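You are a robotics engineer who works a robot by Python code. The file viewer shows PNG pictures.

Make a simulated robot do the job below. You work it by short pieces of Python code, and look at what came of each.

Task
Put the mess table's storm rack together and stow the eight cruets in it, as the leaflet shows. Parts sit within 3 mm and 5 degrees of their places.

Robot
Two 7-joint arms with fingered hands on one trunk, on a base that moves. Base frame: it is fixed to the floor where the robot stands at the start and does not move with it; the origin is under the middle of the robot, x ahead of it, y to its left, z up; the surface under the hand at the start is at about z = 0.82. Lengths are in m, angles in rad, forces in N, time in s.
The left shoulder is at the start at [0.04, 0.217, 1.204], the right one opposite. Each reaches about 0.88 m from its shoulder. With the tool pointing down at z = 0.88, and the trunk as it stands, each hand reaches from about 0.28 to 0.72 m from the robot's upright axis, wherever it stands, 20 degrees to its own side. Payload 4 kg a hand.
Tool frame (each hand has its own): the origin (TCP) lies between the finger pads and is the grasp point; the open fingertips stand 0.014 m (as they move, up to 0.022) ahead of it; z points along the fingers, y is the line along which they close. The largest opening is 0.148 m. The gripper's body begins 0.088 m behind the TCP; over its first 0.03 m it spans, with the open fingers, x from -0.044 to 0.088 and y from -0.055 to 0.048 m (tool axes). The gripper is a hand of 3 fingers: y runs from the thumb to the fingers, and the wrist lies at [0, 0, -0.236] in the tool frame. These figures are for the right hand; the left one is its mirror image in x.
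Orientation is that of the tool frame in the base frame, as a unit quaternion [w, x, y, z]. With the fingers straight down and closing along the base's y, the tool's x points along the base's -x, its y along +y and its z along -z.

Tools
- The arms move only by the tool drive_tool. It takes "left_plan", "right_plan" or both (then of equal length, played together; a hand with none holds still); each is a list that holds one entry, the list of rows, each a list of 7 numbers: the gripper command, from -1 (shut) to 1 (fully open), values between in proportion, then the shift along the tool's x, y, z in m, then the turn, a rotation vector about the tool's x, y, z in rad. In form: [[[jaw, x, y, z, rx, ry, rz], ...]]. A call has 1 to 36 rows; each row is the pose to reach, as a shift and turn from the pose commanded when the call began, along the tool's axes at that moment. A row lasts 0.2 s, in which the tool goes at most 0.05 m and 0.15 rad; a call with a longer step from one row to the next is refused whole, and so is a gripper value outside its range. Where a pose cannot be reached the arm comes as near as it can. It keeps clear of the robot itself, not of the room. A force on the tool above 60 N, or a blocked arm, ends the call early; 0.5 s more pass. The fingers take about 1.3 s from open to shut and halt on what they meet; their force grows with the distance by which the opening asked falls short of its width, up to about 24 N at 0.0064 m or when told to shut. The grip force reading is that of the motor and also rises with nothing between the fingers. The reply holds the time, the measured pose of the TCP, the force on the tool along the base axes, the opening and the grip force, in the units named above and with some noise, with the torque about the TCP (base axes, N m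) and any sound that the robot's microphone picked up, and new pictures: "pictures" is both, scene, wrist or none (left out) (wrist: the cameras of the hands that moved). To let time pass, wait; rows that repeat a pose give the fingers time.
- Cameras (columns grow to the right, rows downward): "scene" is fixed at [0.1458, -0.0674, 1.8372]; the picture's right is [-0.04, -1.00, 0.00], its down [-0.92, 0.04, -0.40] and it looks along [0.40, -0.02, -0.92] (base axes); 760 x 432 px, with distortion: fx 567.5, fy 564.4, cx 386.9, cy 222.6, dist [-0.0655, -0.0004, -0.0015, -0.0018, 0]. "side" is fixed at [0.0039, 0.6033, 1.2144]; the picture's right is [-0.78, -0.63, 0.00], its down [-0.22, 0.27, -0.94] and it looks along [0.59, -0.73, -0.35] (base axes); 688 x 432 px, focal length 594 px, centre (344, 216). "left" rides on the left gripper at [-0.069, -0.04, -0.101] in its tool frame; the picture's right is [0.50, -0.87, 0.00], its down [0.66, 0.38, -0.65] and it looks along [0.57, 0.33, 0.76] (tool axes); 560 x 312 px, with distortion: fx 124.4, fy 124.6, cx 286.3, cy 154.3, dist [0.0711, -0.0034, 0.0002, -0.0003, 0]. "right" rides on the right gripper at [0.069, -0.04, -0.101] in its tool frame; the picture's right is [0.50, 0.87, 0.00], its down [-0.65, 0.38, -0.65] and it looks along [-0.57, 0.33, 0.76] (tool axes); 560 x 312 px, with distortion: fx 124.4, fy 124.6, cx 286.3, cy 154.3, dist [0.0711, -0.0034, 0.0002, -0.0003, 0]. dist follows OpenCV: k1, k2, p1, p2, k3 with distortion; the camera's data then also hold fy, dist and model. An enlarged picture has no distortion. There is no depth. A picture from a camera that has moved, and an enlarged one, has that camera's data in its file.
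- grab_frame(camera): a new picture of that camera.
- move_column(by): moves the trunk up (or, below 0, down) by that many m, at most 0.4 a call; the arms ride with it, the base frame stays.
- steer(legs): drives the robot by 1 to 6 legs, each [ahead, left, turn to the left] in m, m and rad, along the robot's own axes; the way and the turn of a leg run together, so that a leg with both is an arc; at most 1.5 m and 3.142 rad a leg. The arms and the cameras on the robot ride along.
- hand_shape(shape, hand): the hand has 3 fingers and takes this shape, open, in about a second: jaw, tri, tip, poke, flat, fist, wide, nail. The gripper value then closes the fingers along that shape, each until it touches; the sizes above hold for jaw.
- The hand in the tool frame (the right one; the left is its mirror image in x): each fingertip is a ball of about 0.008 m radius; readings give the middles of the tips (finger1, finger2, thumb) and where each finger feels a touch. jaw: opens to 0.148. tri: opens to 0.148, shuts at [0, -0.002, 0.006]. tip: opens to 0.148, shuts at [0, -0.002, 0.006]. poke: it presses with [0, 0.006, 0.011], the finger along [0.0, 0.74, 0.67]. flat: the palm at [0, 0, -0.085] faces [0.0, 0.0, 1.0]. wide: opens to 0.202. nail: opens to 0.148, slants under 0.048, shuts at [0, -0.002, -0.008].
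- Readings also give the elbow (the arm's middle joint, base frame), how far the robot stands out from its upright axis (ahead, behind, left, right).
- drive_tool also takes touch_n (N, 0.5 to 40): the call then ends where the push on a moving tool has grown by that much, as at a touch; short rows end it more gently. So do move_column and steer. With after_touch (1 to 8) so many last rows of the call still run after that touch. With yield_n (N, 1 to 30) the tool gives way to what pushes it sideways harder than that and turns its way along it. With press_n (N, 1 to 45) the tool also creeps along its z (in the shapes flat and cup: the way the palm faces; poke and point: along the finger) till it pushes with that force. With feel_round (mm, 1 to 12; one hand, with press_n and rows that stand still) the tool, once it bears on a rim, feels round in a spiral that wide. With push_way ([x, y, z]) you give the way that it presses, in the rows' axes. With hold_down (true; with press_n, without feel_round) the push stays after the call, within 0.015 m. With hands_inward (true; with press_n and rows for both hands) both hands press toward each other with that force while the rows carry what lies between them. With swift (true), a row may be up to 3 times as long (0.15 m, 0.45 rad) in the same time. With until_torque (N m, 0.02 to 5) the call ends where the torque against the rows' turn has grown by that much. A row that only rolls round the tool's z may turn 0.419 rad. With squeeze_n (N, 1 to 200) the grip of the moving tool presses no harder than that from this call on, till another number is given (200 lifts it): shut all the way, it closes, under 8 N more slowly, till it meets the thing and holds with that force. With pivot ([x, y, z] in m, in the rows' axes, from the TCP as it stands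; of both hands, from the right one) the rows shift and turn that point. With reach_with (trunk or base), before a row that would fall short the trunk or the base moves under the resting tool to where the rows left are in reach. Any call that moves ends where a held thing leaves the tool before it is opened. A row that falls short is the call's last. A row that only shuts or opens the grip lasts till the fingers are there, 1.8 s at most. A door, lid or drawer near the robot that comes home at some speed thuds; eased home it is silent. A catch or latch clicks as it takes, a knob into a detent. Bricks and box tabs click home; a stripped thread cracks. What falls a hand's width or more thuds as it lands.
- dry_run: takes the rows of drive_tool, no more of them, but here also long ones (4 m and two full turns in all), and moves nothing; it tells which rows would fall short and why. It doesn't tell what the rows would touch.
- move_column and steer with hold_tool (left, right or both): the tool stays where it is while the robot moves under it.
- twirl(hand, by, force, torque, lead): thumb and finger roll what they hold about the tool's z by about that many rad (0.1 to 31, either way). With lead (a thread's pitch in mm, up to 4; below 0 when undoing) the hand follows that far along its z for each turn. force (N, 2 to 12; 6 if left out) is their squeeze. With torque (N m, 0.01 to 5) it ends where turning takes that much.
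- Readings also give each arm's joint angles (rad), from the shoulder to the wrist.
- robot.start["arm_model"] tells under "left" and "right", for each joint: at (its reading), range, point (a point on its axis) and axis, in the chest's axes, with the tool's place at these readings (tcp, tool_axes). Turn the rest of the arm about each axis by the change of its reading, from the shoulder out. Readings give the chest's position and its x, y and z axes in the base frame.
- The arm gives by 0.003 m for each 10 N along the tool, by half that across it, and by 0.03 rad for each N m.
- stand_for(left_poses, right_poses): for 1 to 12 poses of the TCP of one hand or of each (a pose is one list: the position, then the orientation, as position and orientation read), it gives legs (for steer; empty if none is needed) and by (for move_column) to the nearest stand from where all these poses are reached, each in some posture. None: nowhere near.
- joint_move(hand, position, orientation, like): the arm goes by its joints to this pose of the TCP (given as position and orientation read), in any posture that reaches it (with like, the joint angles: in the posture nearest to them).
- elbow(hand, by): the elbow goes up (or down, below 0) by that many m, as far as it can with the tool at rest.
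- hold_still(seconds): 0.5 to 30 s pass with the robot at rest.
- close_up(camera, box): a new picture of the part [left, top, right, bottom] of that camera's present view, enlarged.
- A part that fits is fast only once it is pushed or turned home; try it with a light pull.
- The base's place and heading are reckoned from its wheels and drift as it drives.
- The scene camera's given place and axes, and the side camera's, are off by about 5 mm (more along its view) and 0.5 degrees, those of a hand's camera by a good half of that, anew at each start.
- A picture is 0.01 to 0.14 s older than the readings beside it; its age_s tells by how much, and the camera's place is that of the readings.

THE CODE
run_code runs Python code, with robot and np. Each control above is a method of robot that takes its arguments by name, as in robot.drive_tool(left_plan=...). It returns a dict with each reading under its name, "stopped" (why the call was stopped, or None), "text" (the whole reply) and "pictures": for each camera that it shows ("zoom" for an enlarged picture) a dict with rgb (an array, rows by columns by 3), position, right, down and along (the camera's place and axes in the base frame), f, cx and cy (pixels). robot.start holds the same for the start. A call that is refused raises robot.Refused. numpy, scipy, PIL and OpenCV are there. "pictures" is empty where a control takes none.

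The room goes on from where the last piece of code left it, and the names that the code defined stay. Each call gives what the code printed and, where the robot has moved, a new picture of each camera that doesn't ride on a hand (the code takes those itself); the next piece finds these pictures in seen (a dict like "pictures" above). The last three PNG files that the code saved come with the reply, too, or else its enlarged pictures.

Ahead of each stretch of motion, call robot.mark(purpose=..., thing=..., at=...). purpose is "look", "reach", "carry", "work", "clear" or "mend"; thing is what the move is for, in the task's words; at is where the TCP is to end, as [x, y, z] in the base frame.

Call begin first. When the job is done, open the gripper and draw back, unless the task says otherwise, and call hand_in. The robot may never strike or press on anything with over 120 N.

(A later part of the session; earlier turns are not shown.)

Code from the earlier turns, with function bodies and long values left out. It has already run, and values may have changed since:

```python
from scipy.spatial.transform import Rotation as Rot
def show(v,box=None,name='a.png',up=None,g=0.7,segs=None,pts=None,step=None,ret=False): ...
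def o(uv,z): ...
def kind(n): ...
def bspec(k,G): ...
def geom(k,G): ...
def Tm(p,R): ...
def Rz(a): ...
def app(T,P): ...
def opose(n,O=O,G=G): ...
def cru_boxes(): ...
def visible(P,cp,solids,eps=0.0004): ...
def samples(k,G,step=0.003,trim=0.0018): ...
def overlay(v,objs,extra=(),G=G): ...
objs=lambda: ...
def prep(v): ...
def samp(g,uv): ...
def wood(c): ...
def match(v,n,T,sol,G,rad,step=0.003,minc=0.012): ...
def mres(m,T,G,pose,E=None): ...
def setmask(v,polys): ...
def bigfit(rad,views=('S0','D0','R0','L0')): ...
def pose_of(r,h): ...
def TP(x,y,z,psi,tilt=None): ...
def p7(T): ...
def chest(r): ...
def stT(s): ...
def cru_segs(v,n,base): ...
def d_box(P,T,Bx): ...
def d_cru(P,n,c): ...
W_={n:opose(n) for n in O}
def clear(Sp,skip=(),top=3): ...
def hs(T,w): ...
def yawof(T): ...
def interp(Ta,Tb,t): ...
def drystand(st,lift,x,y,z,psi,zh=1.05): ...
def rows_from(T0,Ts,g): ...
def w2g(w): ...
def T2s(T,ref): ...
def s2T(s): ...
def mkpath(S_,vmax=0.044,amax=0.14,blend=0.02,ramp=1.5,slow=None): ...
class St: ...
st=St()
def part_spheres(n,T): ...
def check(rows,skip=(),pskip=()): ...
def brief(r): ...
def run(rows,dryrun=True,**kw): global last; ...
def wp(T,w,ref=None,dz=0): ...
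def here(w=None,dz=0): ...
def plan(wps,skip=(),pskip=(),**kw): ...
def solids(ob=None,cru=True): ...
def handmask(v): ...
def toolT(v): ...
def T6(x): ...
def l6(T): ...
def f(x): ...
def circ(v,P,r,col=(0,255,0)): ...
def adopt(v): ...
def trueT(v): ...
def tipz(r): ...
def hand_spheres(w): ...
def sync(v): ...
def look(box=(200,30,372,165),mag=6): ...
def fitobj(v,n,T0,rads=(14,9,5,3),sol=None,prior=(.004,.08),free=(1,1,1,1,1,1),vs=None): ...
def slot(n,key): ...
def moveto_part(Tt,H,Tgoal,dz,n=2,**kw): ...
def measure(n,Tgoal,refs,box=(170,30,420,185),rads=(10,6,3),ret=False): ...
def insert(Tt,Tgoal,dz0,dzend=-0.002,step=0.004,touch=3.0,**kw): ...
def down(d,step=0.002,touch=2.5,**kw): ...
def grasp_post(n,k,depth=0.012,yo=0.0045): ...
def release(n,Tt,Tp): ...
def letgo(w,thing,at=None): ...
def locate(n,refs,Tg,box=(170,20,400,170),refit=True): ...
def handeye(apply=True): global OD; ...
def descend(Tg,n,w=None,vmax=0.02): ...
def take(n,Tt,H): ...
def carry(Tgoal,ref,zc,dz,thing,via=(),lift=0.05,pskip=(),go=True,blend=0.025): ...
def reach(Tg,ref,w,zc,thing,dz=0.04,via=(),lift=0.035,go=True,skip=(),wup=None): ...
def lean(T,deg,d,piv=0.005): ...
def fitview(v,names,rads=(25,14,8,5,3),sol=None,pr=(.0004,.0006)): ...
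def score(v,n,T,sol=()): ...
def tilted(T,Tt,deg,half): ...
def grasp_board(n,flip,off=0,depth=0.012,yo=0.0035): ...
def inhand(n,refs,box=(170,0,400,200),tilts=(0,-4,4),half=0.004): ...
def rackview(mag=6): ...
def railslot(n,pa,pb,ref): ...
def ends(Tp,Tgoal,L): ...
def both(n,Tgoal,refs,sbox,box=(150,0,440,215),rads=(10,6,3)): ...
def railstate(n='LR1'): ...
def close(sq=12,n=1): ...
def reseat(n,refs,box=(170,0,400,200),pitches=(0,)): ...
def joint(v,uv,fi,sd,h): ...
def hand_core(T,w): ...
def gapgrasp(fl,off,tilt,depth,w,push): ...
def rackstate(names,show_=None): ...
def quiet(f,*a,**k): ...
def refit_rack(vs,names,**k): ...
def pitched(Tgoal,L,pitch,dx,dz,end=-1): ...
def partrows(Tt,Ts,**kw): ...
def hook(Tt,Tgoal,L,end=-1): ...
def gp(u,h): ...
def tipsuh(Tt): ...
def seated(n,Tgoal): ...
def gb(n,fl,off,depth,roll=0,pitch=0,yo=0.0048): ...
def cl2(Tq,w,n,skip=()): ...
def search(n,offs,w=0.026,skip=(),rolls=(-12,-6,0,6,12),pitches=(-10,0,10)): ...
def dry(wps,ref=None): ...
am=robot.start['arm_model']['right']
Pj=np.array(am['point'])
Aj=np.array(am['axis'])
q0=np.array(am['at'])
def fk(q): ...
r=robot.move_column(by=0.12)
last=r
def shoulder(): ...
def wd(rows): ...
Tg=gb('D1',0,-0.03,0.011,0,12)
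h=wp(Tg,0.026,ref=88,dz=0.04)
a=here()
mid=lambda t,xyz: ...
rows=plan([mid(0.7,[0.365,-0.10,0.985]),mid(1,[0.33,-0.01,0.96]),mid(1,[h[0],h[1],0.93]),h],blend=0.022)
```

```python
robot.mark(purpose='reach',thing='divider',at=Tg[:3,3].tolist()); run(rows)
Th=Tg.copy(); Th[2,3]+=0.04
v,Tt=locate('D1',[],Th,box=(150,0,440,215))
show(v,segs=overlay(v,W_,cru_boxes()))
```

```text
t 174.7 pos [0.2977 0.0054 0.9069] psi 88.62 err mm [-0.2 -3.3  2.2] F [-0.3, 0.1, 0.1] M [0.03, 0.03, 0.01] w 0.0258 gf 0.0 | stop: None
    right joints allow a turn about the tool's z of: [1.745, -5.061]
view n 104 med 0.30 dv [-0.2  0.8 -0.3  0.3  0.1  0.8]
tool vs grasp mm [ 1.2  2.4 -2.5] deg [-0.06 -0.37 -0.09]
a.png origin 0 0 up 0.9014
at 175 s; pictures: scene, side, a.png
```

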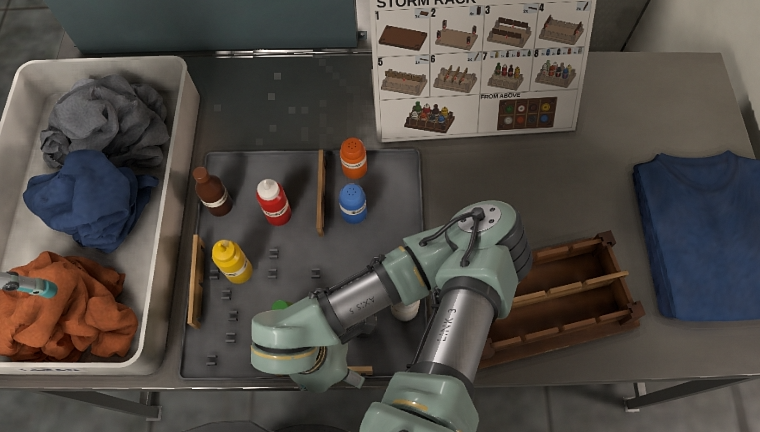

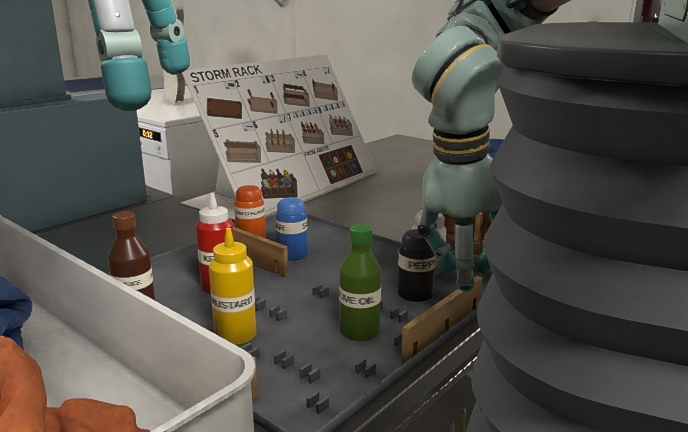

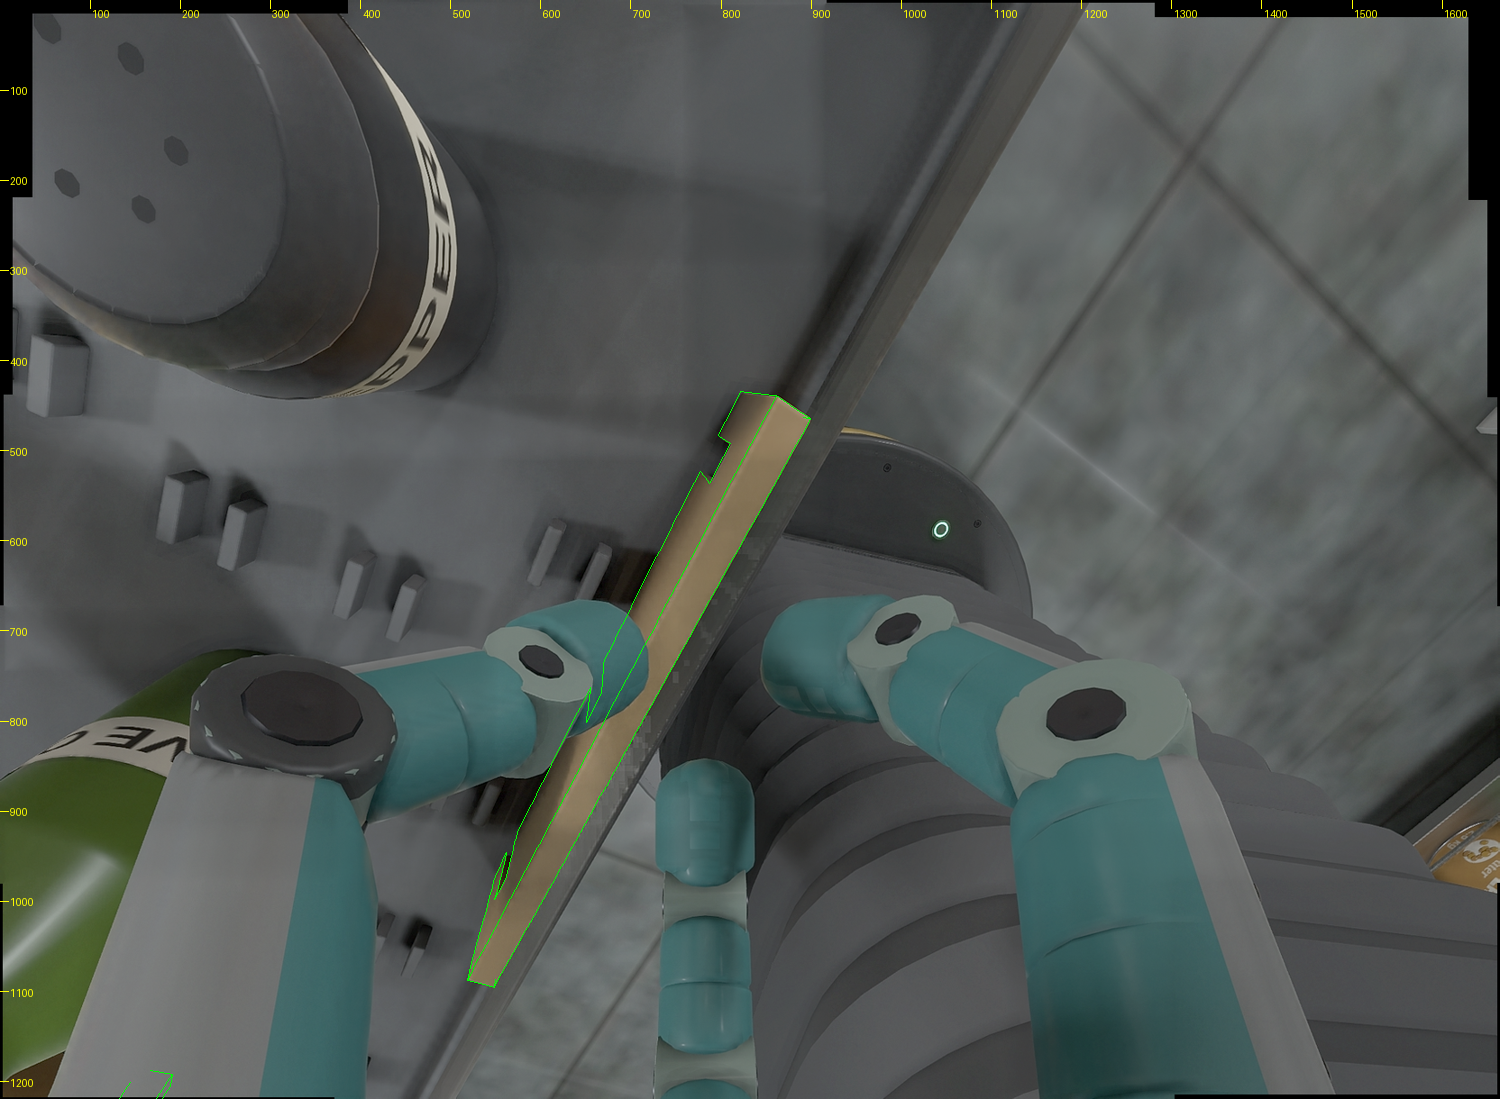

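```python
descend(Tg,'D1'); close(200)
v=look((150,0,440,215)); Tt=trueT(v); sol=solids({k:T for k,T in W_.items() if k!='D1'})
Tt0=s2T(st.cmd); 
def grip(n,box=(150,0,440,215),tilts=(0,-4,4)):
    v=look(box); Tt=trueT(v); H0=np.linalg.inv(s2T(st.cmd))@W_[n]; sol=solids({k:T for k,T in W_.items() if k!=n})
    c=[fitobj(v,n,Tt@H0@Tm([0,0,.036],np.eye(3))@Tm([0,0,0],Rot.from_euler('x',a,degrees=True).as_matrix())@Tm([0,0,-.036],np.eye(3)),rads=(18,10,5,3),sol=sol,prior=(.003,.05)) for a in tilts]
    sc=[score(v,n,T,sol) for T in c]; Tp=c[int(np.argmax(sc))]; H=np.linalg.inv(Tt)@Tp; d=l6(np.linalg.inv(H0)@H); print(sc,'vs plan mm',np.round(d[:3]*1000,1),'deg',np.round(np.degrees(d[3:]),2))
    print('tips in part frame',app(np.linalg.inv(H),last['right_fingertips']).round(4).tolist()); return v,Tt,Tp,H
v,Tt,Tp,H=grip('D1')
show(v,segs=overlay(v,{**W_,'D1':Tp},cru_boxes()))
```

```text
4 rows; clearance hand/part [('black', 26.8), ('green', 47.5), ('white', 88.1)] []
t 176.0 pos [0.3001 0.0062 0.8653] psi 88.45 err mm [ 2.2 -2.5  0.6] F [0.5, -0.6, 1.1] M [0.0, 0.03, -0.01] w 0.0258 gf 0.0 | stop: None
    right joints allow a turn about the tool's z of: [1.571, -5.061]
t 177.2 pos [0.3001 0.0063 0.8652] psi 88.53 err mm [ 2.2 -2.4  0.5] F [-0.2, -0.1, 0.8] M [-0.01, 0.0, 0.05] w 0.0104 gf 23.6 | stop: None
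    right_mean force: [-0.48, 0.09, 0.42] / right_touch: [[0.0076, -0.0016, 0.0052], [-0.0088, -0.0009, 0.0052], [0.0001, -0.0088, 0.0058]] / right joints allow a turn about the tool's z of: [1.571, -5.061]
[[0.0069, 0.0052, 0.0063], [-0.0086, 0.006, 0.0053], [0.0001, -0.0155, 0.0064]]
D1 n 159 med 0.23 d(mm,deg) [ 0.2  -0.13 -0.44] [ 1.5  -0.13 -0.13] sd [0.1 0.1 0.3 1.6 3.6 0.7]
D1 n 159 med 0.22 d(mm,deg) [ 0.2   0.32 -0.43] [ 5.5  -0.13 -0.13] sd [0.1 0.1 0.3 1.6 3.5 0.8]
D1 n 159 med 0.22 d(mm,deg) [ 0.2  -0.58 -0.41] [-2.49 -0.13 -0.12] sd [0.1 0.  0.3 1.6 3.6 0.6]
[144, 144, 144] vs plan mm [ 0.3  0.7 -0.4] deg [ 1.5  -0.13 -0.13]
tips in part frame [[-0.0372, 0.0102, 0.0367], [-0.0219, 0.011, 0.0343], [-0.0305, -0.0105, 0.0357]]
a.png origin 0 0 up 0.9014
at 177 s; pictures: scene, side, a.png
```

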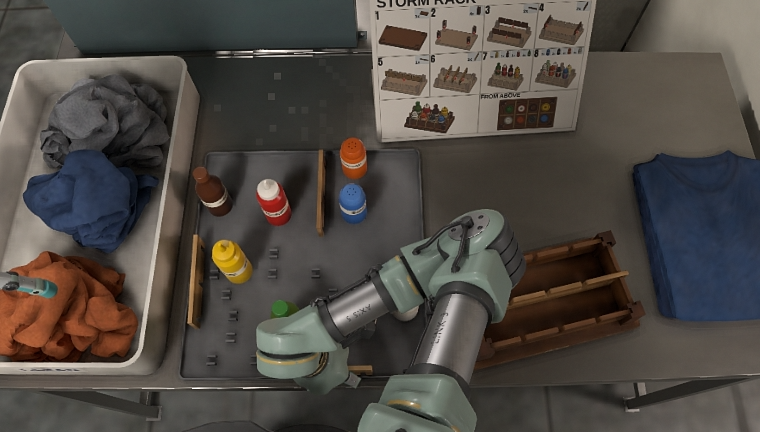

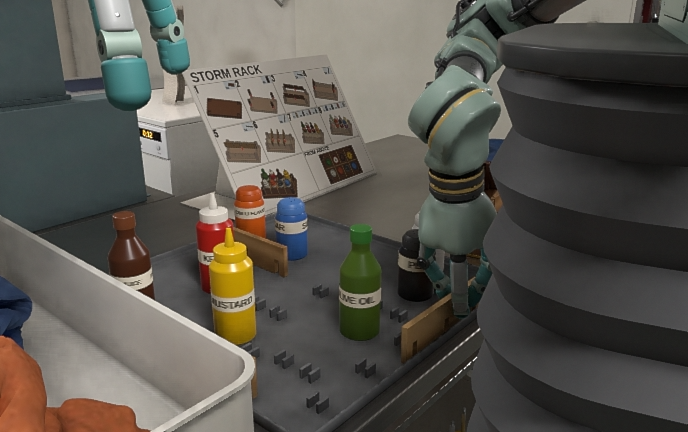

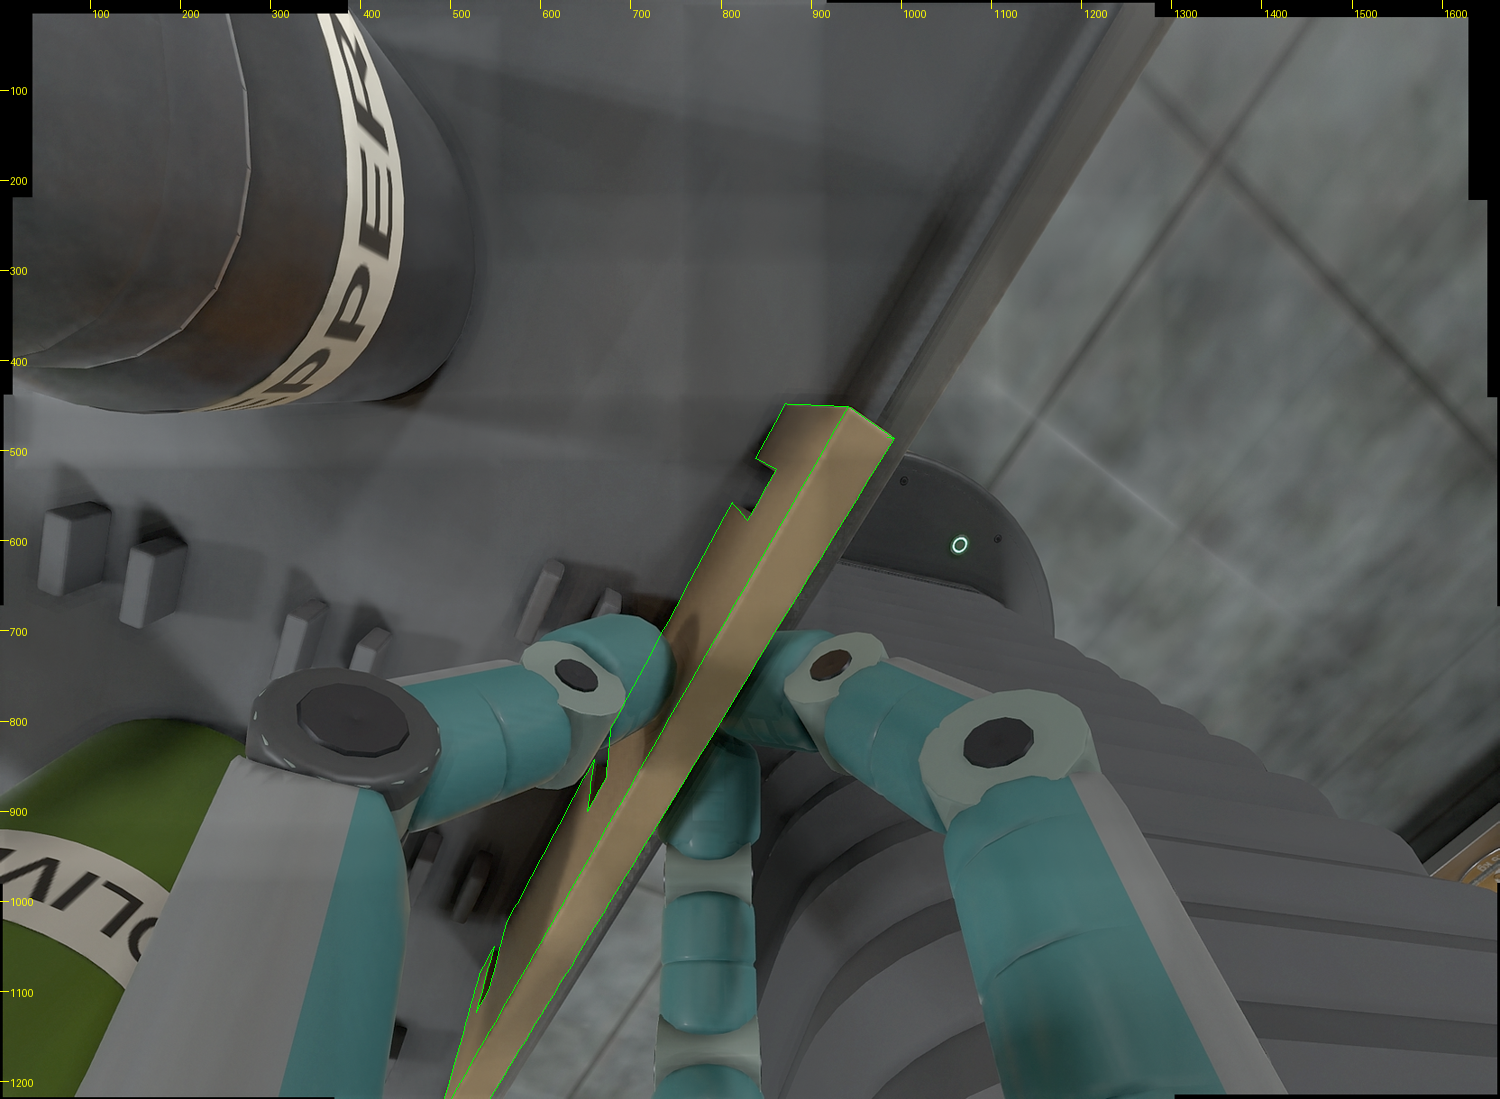

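```python
take('D1',Tt,H)
RF=['B','P1','P2','P3','P4','LR1','LR2','E1','E2','SP']
vs=rackstate(RF[1:],'b.png')
Tgoal=slot('D1',(0.0001,-0.0679,0.0))
e=wp(Tgoal@np.linalg.inv(st.held[1]),0,ref=11,dz=0.064); a=here(); print(e)
mid=lambda t,xyz:np.r_[xyz,a[3:]+(e[3:]-a[3:])*t]
rows=plan([here(dz=0.065),mid(0.03,[0.325,-0.02,0.962]),mid(0.25,[0.36,-0.11,0.985]),mid(1,[e[0],e[1],0.98]),e],blend=0.022,slow=(0.02,0.012))
print(wd(rows)); print(rows[:,:4].round(3)); print(dry(rows))
```

```text
P1 [  68.  -136.6] 90.5 | P2 [ 68.  135.1] 179.9 | P3 [ -68.  -136.5] 0.1 | P4 [-67.7 135.5] -90.8 | LR1 [68.7 -0.4] 89.9 | LR2 [-67.3  -0.4] -90.1 | E1 [  -0.  -136.6] -0.1 | E2 [  0.4 134.8] -0.6 | SP [-0.7 -0.1] 90.0 | 
b.png origin 0 0 up 1.0
[ 0.3999 -0.4231  0.9504 11.0185 -0.0664  0.2028  0.    ]
15 rows; clearance hand/part [('black', 30.6), ('SP', 40.2), ('LR2', 47.4)] [('LR2', 16.8), ('LR1', 16.8), ('SP', 16.9)]
[0.314 0.291 0.282 0.285 0.294 0.308 0.325 0.347 0.374 0.403 0.436 0.47  0.507 0.518 0.522]
[[ 0.298  0.009  0.883 88.621]
 [ 0.302  0.005  0.923 88.326]
 [ 0.319 -0.016  0.954 86.173]
 [ 0.337 -0.05   0.969 80.498]
 [ 0.351 -0.089  0.979 73.29 ]
 [ 0.362 -0.129  0.984 65.785]
 [ 0.368 -0.169  0.984 58.242]
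 [ 0.373 -0.21   0.983 50.699]
 [ 0.378 -0.25   0.983 43.156]
 [ 0.383 -0.291  0.982 35.613]
 [ 0.388 -0.331  0.981 28.07 ]
 [ 0.393 -0.372  0.981 20.528]
 [ 0.398 -0.412  0.974 13.135]
 [ 0.4   -0.421  0.96  11.474]
 [ 0.4   -0.423  0.95  11.019]]
every row is in reach
right fingertips at the last pose, as now bent (base frame): [[0.393, -0.423, 0.945], [0.409, -0.419, 0.942], [0.404, -0.442, 0.944]]
at 177 s; pictures: scene, side, b.png
```

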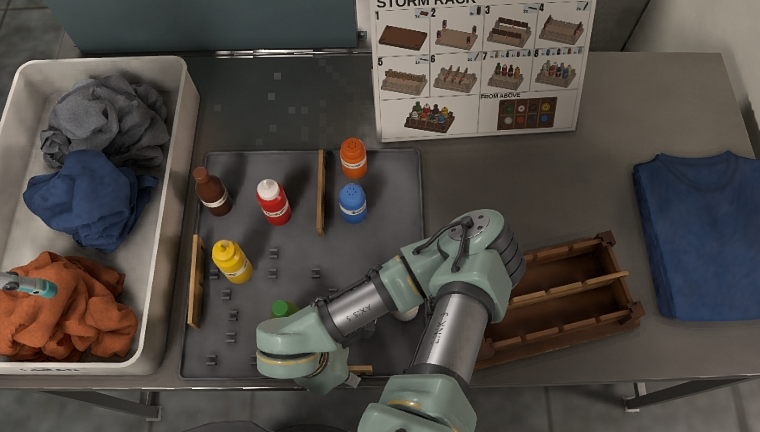

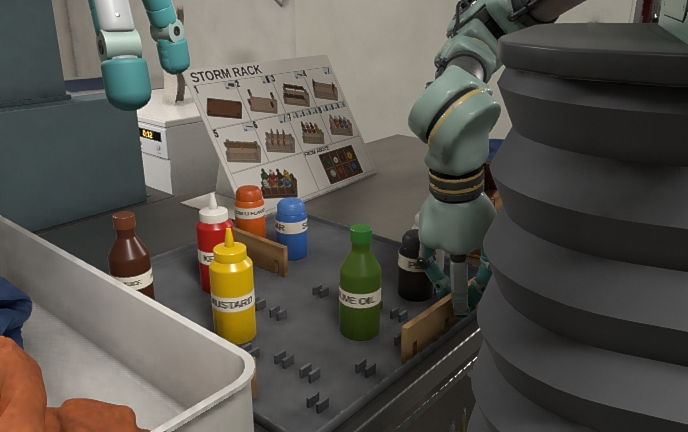

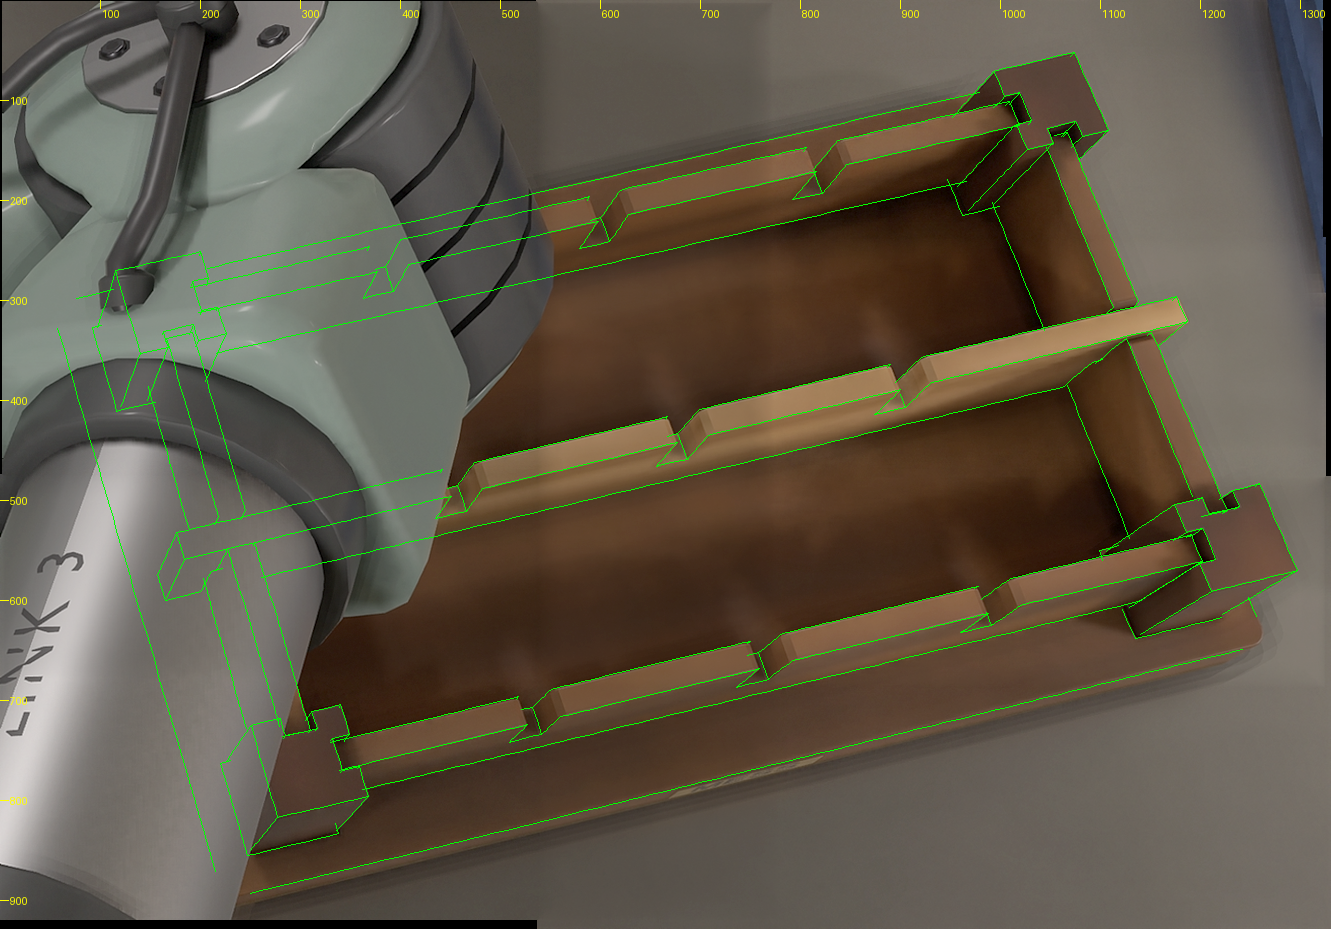

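```python
Tgoal=slot('D1',(0.0001,-0.0682,0.0))
robot.mark(purpose='carry',thing='divider',at=(Tgoal@np.linalg.inv(st.held[1]))[:3,3].tolist()); run(rows)
v,Tt,Tp=reseat('D1',RF,box=(150,0,440,215),pitches=(0,4,-4))
Th=Tm([0,0,0.064],np.eye(3))@Tgoal; ends(Tp,Th,0.136)
show(v,segs=overlay(v,{**W_,'D1':Tp},cru_boxes()))
```

```text
t 181.4 pos [ 0.4034 -0.4266  0.9492] psi 10.97 err mm [ 3.5 -3.5 -1.2] F [-0.7, -0.7, -0.8] M [0.01, 0.03, -0.01] w 0.0096 gf 23.5 | stop: None
    right_touch: [-, -, [-0.0001, -0.0082, 0.0047]] / right joints allow a turn about the tool's z of: [1.92, -4.014]
view n 750 med 0.40 dv [ 0.  -1.  -0.7 -1.7  0.3  0.1]
D1 n 163 med 0.14 d(mm,deg) [ 0.33  0.98 -0.02] [ 0.12  2.14 -0.27] sd [0.  0.1 0.3 1.8 3.3 0.7]
D1 n 163 med 0.15 d(mm,deg) [0.73 1.03 2.12] [ 0.14 -1.85 -0.16] sd [0.  0.1 0.3 1.7 3.2 0.7]
D1 n 163 med 0.15 d(mm,deg) [-0.21  0.92 -2.12] [ 0.11  6.14 -0.37] sd [0.1 0.1 0.3 1.8 3.3 0.6]
slip mm [-0.8  1.   0. ] deg [ 0.12  2.14 -0.27]
   bottom ends vs goal mm [[0.45, 0.22, -5.08], [0.58, 0.82, 0.89]]
a.png origin 0 0 up 0.9014
at 181 s; pictures: scene, side, a.png
```

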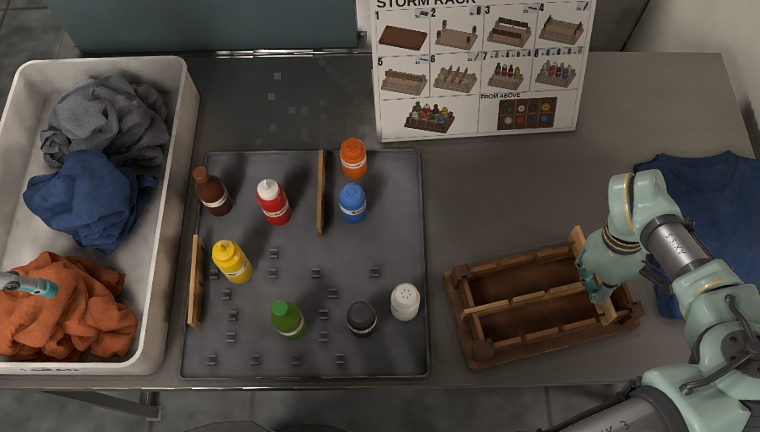

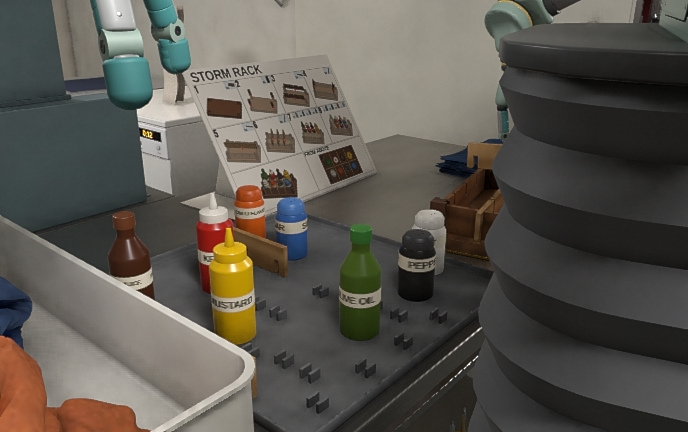

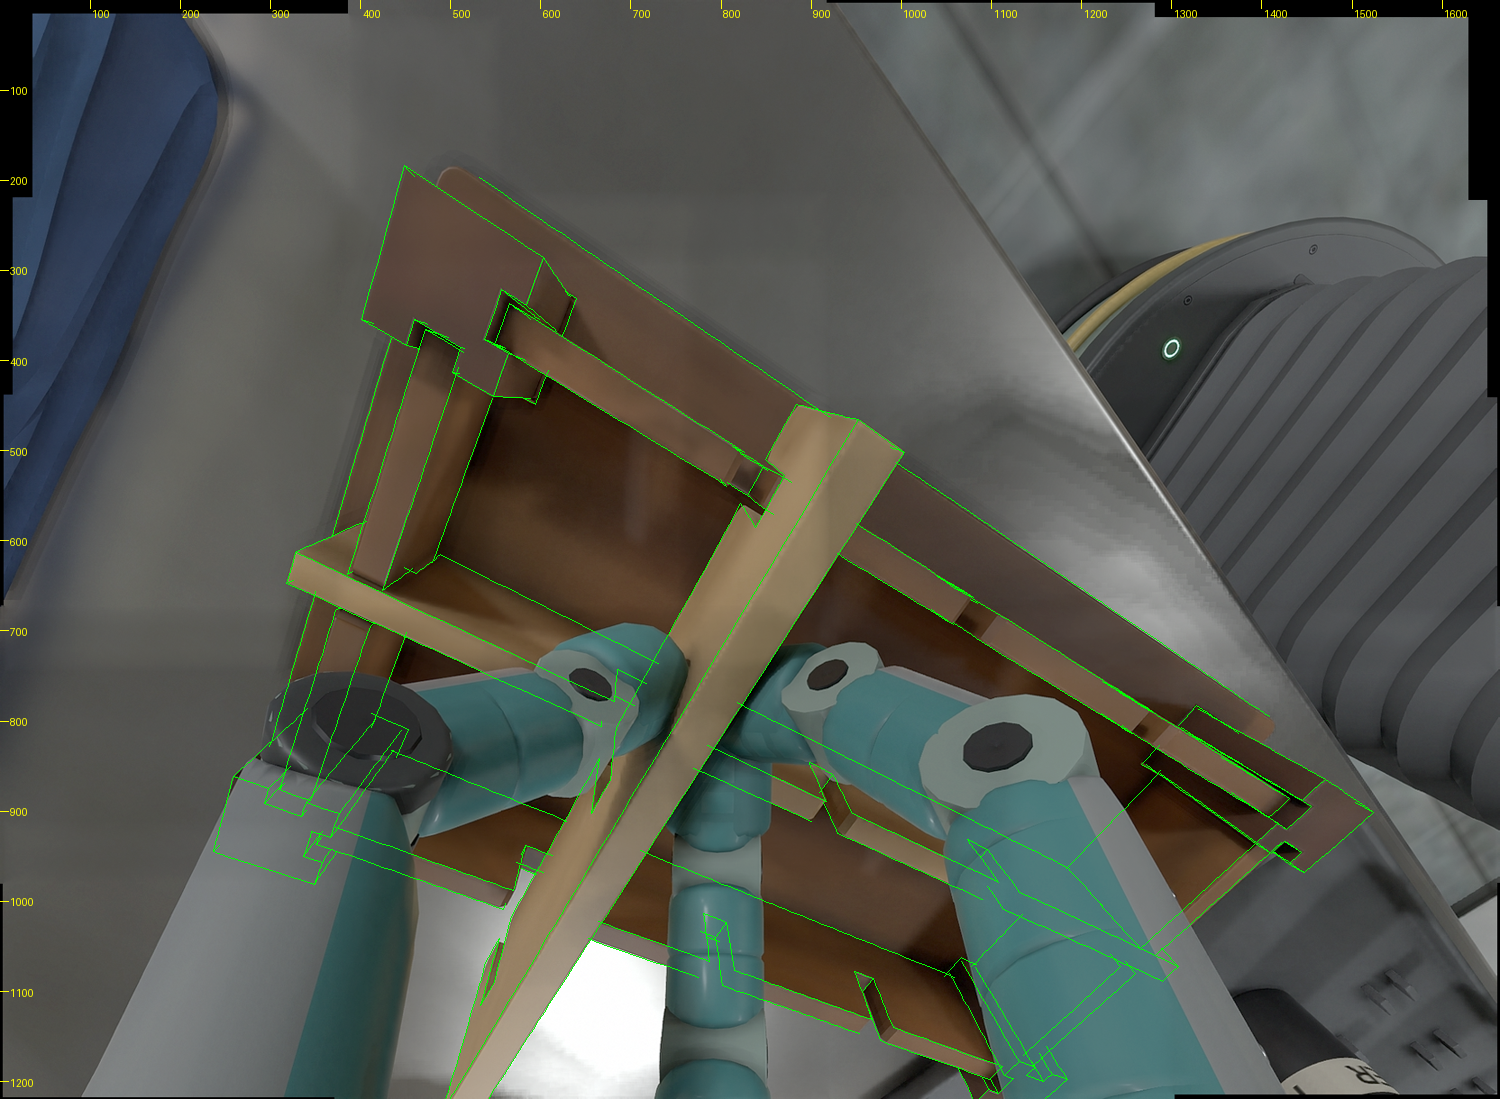

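```python
SB=[435,215,650,375]
moveto_part(Tt,st.held[1],Tgoal,0.051)
Th=Tm([0,0,0.051],np.eye(3))@Tgoal
v,vs,Tt,Tp=both('D1',Th,RF,SB,box=(150,30,440,250))
show(vs,segs=overlay(vs,{**W_,'D1':Tp},cru_boxes()),up=1.1)
```

```text
t 182.4 pos [ 0.401  -0.4272  0.9367] psi 11.07 err mm [ 1.6 -2.6  0.4] F [0.7, 0.4, 0.0] M [0.0, 0.01, -0.04] w 0.0096 gf 24.1 | stop: None
    right_touch: [-, -, [0.0002, -0.0085, 0.0046]] / right joints allow a turn about the tool's z of: [1.92, -4.014]
view n 748 med 0.38 dv [-0.  -0.1 -0.8 -0.6 -0.3  0.8]
D1 n 170 med 0.21 d(mm,deg) [ 0.   -0.01  0.12] [ 0.01 -0.06 -0.01] sd [0.  0.1 0.2 1.8 3.2 0.7]
part vs goal mm [-0.92  0.8  -0.06] deg [ 0.06 -0.02 -0.16]
   bottom ends vs goal mm [[-0.92, 0.57, -0.03], [-0.92, 1.03, -0.1]]
D1 n 338 med 0.30 d(mm,deg) [ 0.02 -0.15  0.51] [0.2  0.29 0.06] sd [0.  0.  0.1 1.4 1.2 0.4]
   bottom ends vs goal mm [[-1.05, 0.6, 0.05], [-1.05, 0.89, 0.85]]
a.png origin 0 0 up 1.1
at 182 s; pictures: scene, side, a.png
```

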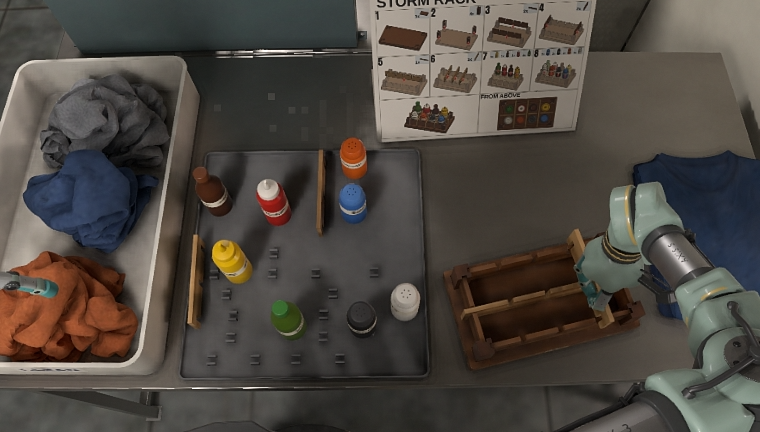

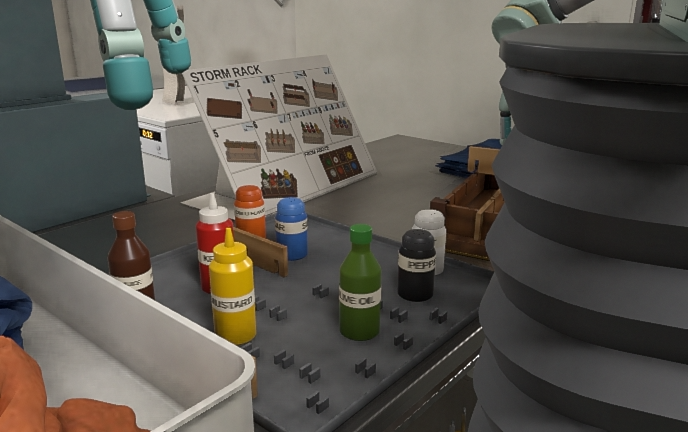

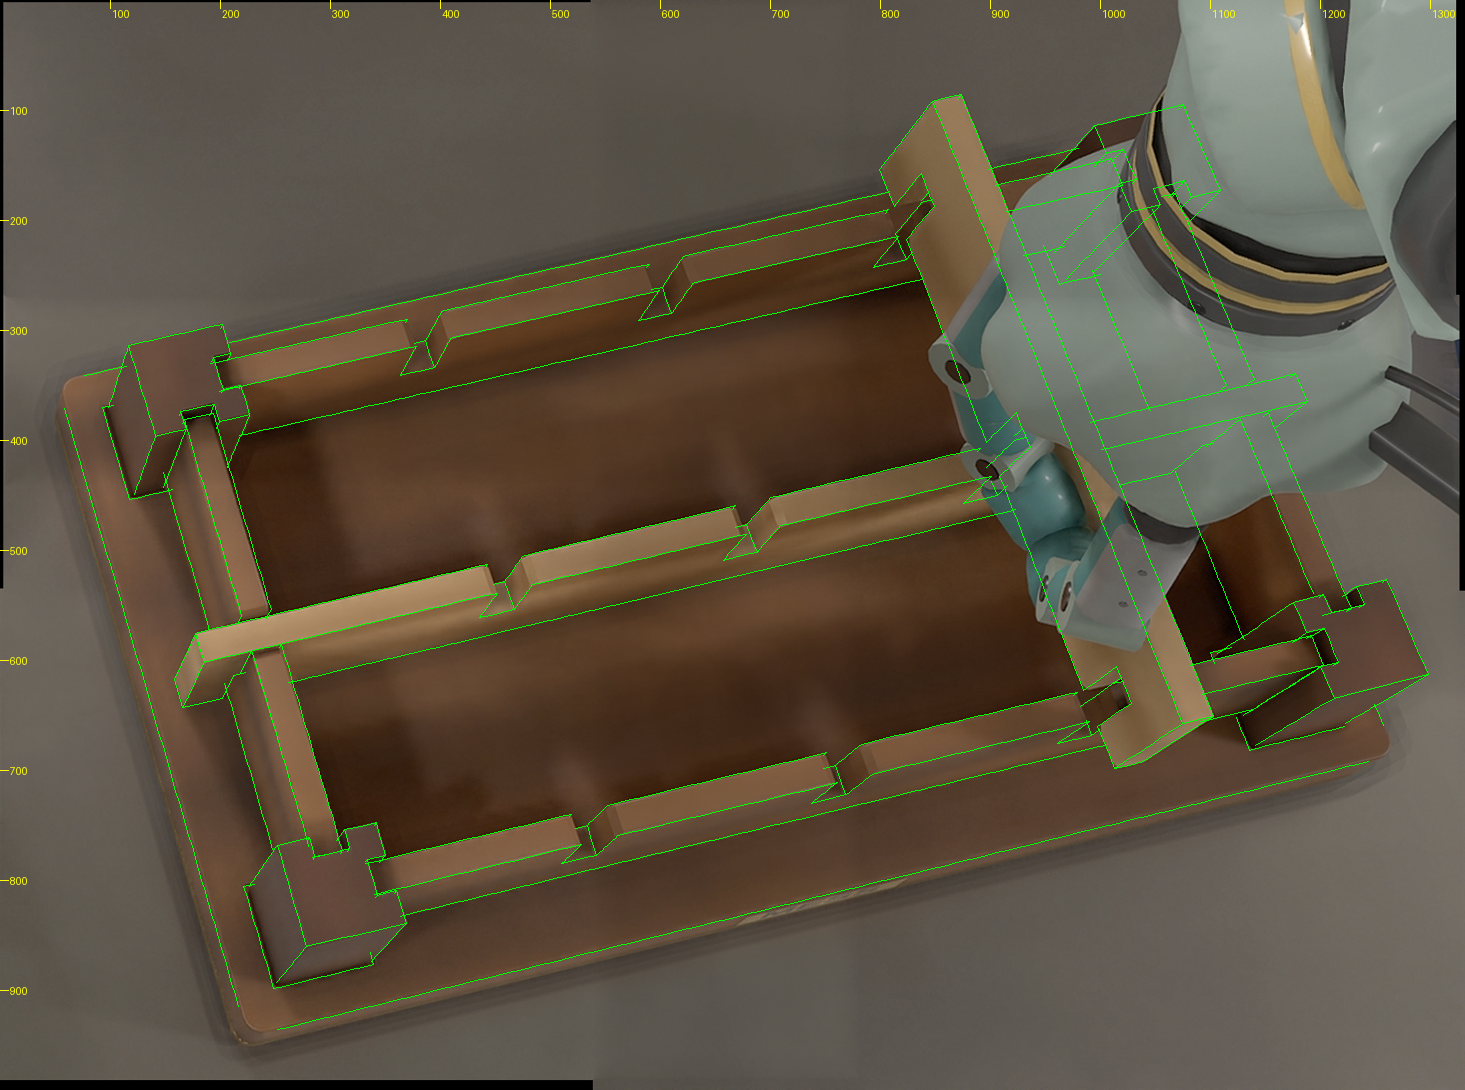

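```python
insert(Tt,Tgoal,0.049,0.029,step=0.005,touch=2.5)
Th=Tm([0,0,0.029],np.eye(3))@Tgoal
v,vs,Tt,Tp=both('D1',Th,RF,SB,box=(150,30,440,250))
show(vs,segs=overlay(vs,{**W_,'D1':Tp},cru_boxes()),box=(700,50,1400,850),up=1.3)
```

```text
t 183.8 pos [ 0.4012 -0.4268  0.9142] psi 11.06 err mm [ 1.9 -2.4  0.6] F [0.3, -0.8, -1.4] M [0.0, 0.0, 0.0] w 0.0096 gf 24.1 | stop: None
    right_touch: [-, -, [-0.0001, -0.0079, 0.0056]] / right joints allow a turn about the tool's z of: [1.745, -4.014]
view n 752 med 0.39 dv [-0.1  0.2 -0.2 -1.1 -0.4  0.4]
D1 n 158 med 0.27 d(mm,deg) [-0.02  0.17 -0.52] [-0.23 -0.3  -0.03] sd [0.  0.1 0.2 1.9 3.4 0.8]
part vs goal mm [ 1.06  0.46 -0.67] deg [ 0.01 -0.42 -0.13]
   bottom ends vs goal mm [[1.06, 0.28, -0.06], [1.06, 0.65, -1.28]]
D1 n 292 med 0.18 d(mm,deg) [ 0.06 -0.13  0.43] [0.19 0.33 0.07] sd [0.  0.  0.1 1.4 1.1 0.4]
   bottom ends vs goal mm [[0.95, 0.36, -0.11], [0.95, 0.5, -0.36]]
a.png origin 700 50 up 1.3
at 184 s; pictures: scene, side, a.png
```

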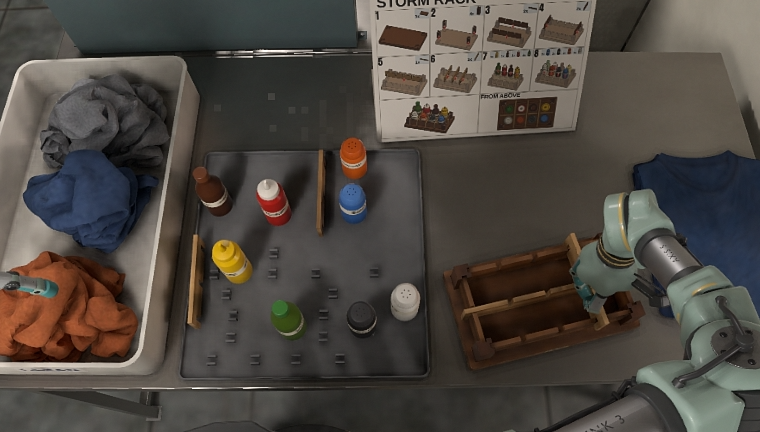

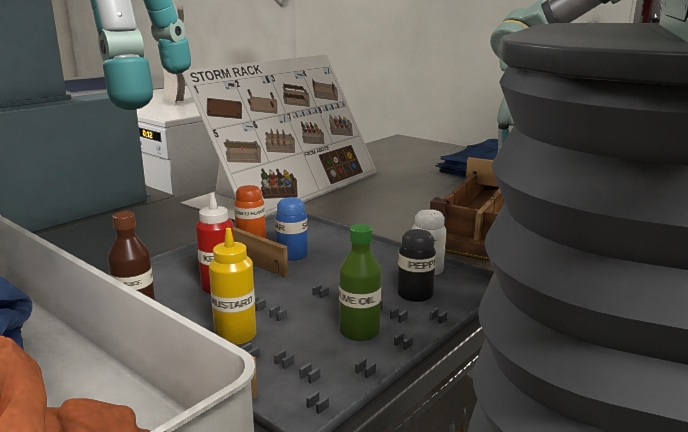

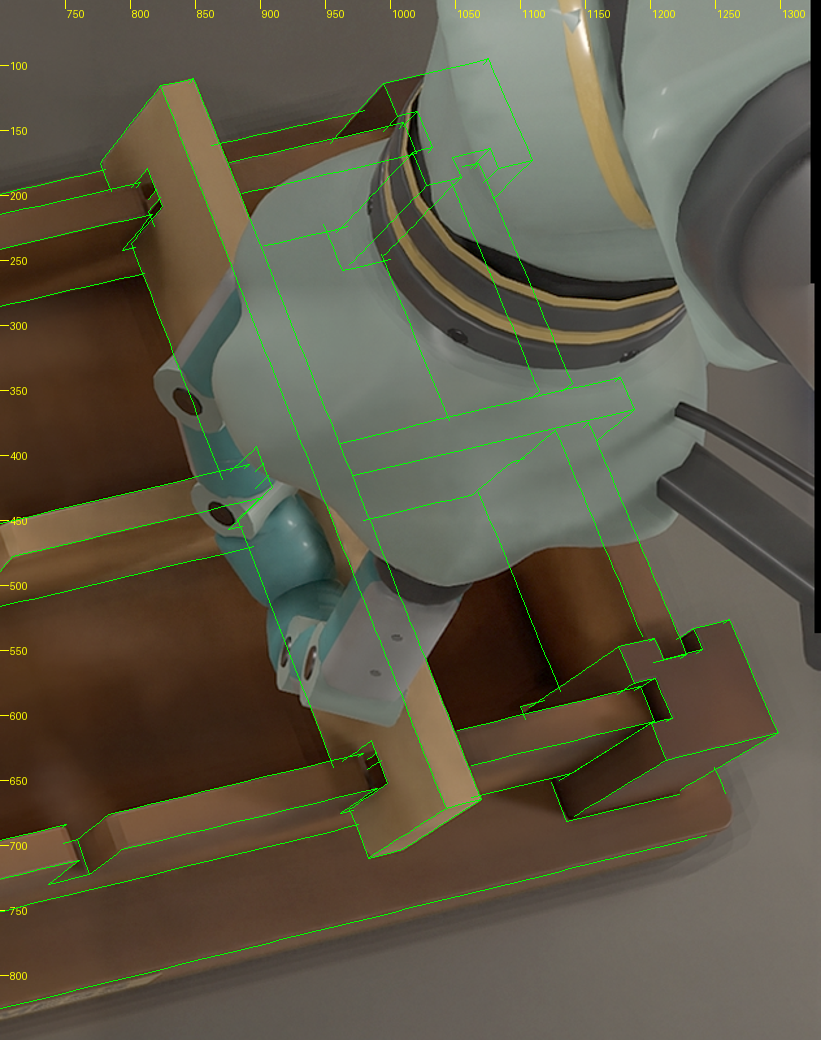

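```python
Te=Tgoal@np.linalg.inv(st.held[1]); print(clear(hand_core(Te,0.008),[],2),clear(hand_core(Te,0.018),[],2))
Tg2=Tgoal@Tm([0.0003,0.0001,0],np.eye(3))
insert(Tt,Tg2,0.026,-0.002,step=0.004,touch=3.0)
v,vs,Tt,Tp=both('D1',Tgoal,RF,SB,box=(150,30,440,250))
show(vs,segs=overlay(vs,{**W_,'D1':Tp},cru_boxes()),box=(700,50,1400,850),up=1.3)
```

```text
[('SP', -10.2), ('LR2', 2.1)] [('SP', -11.6), ('LR2', -1.4)]
STOPPED
t 185.8 pos [ 0.4007 -0.4268  0.8932] psi 11.52 err mm [0. 0. 0.] F [-0.5, 0.7, 1.6] M [0.01, 0.0, 0.03] w 0.0097 gf 24.0 | stop: stopped in row 8 (right hand): the force on the tool changed by as much as was asked; the commanded pose now lies on the row's line, as far along as the tool got
    right_touch: [-, [-0.0284, 0.0146, -0.0059], [-0.0002, -0.0079, 0.0046]] / right joints allow a turn about the tool's z of: [1.745, -4.014] / stopped in row 8 (right hand): the force on the tool changed by as much as was asked; the commanded pose now lies on the row's line, as far along as the tool got
view n 701 med 0.57 dv [-0.8  0.8 -0.5  0.5 -0.5 -0.8]
D1 n 104 med 0.25 d(mm,deg) [ 0.   -0.03  0.73] [-0.15 -2.26 -0.33] sd [0.1 0.1 0.3 2.  4.1 0.9]
part vs goal mm [0.77 0.15 8.82] deg [-0.23 -2.21  0.1 ]
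   bottom ends vs goal mm [[0.71, 0.31, 12.05], [0.84, -0.01, 5.58]]
D1 n 202 med 0.24 d(mm,deg) [ 0.08 -0.11  0.42] [0.16 0.33 0.06] sd [0.  0.  0.1 1.8 1.5 0.5]
   bottom ends vs goal mm [[0.62, 0.37, 11.99], [0.71, -0.12, 6.48]]
a.png origin 700 50 up 1.3
at 186 s; pictures: scene, side, a.png
```

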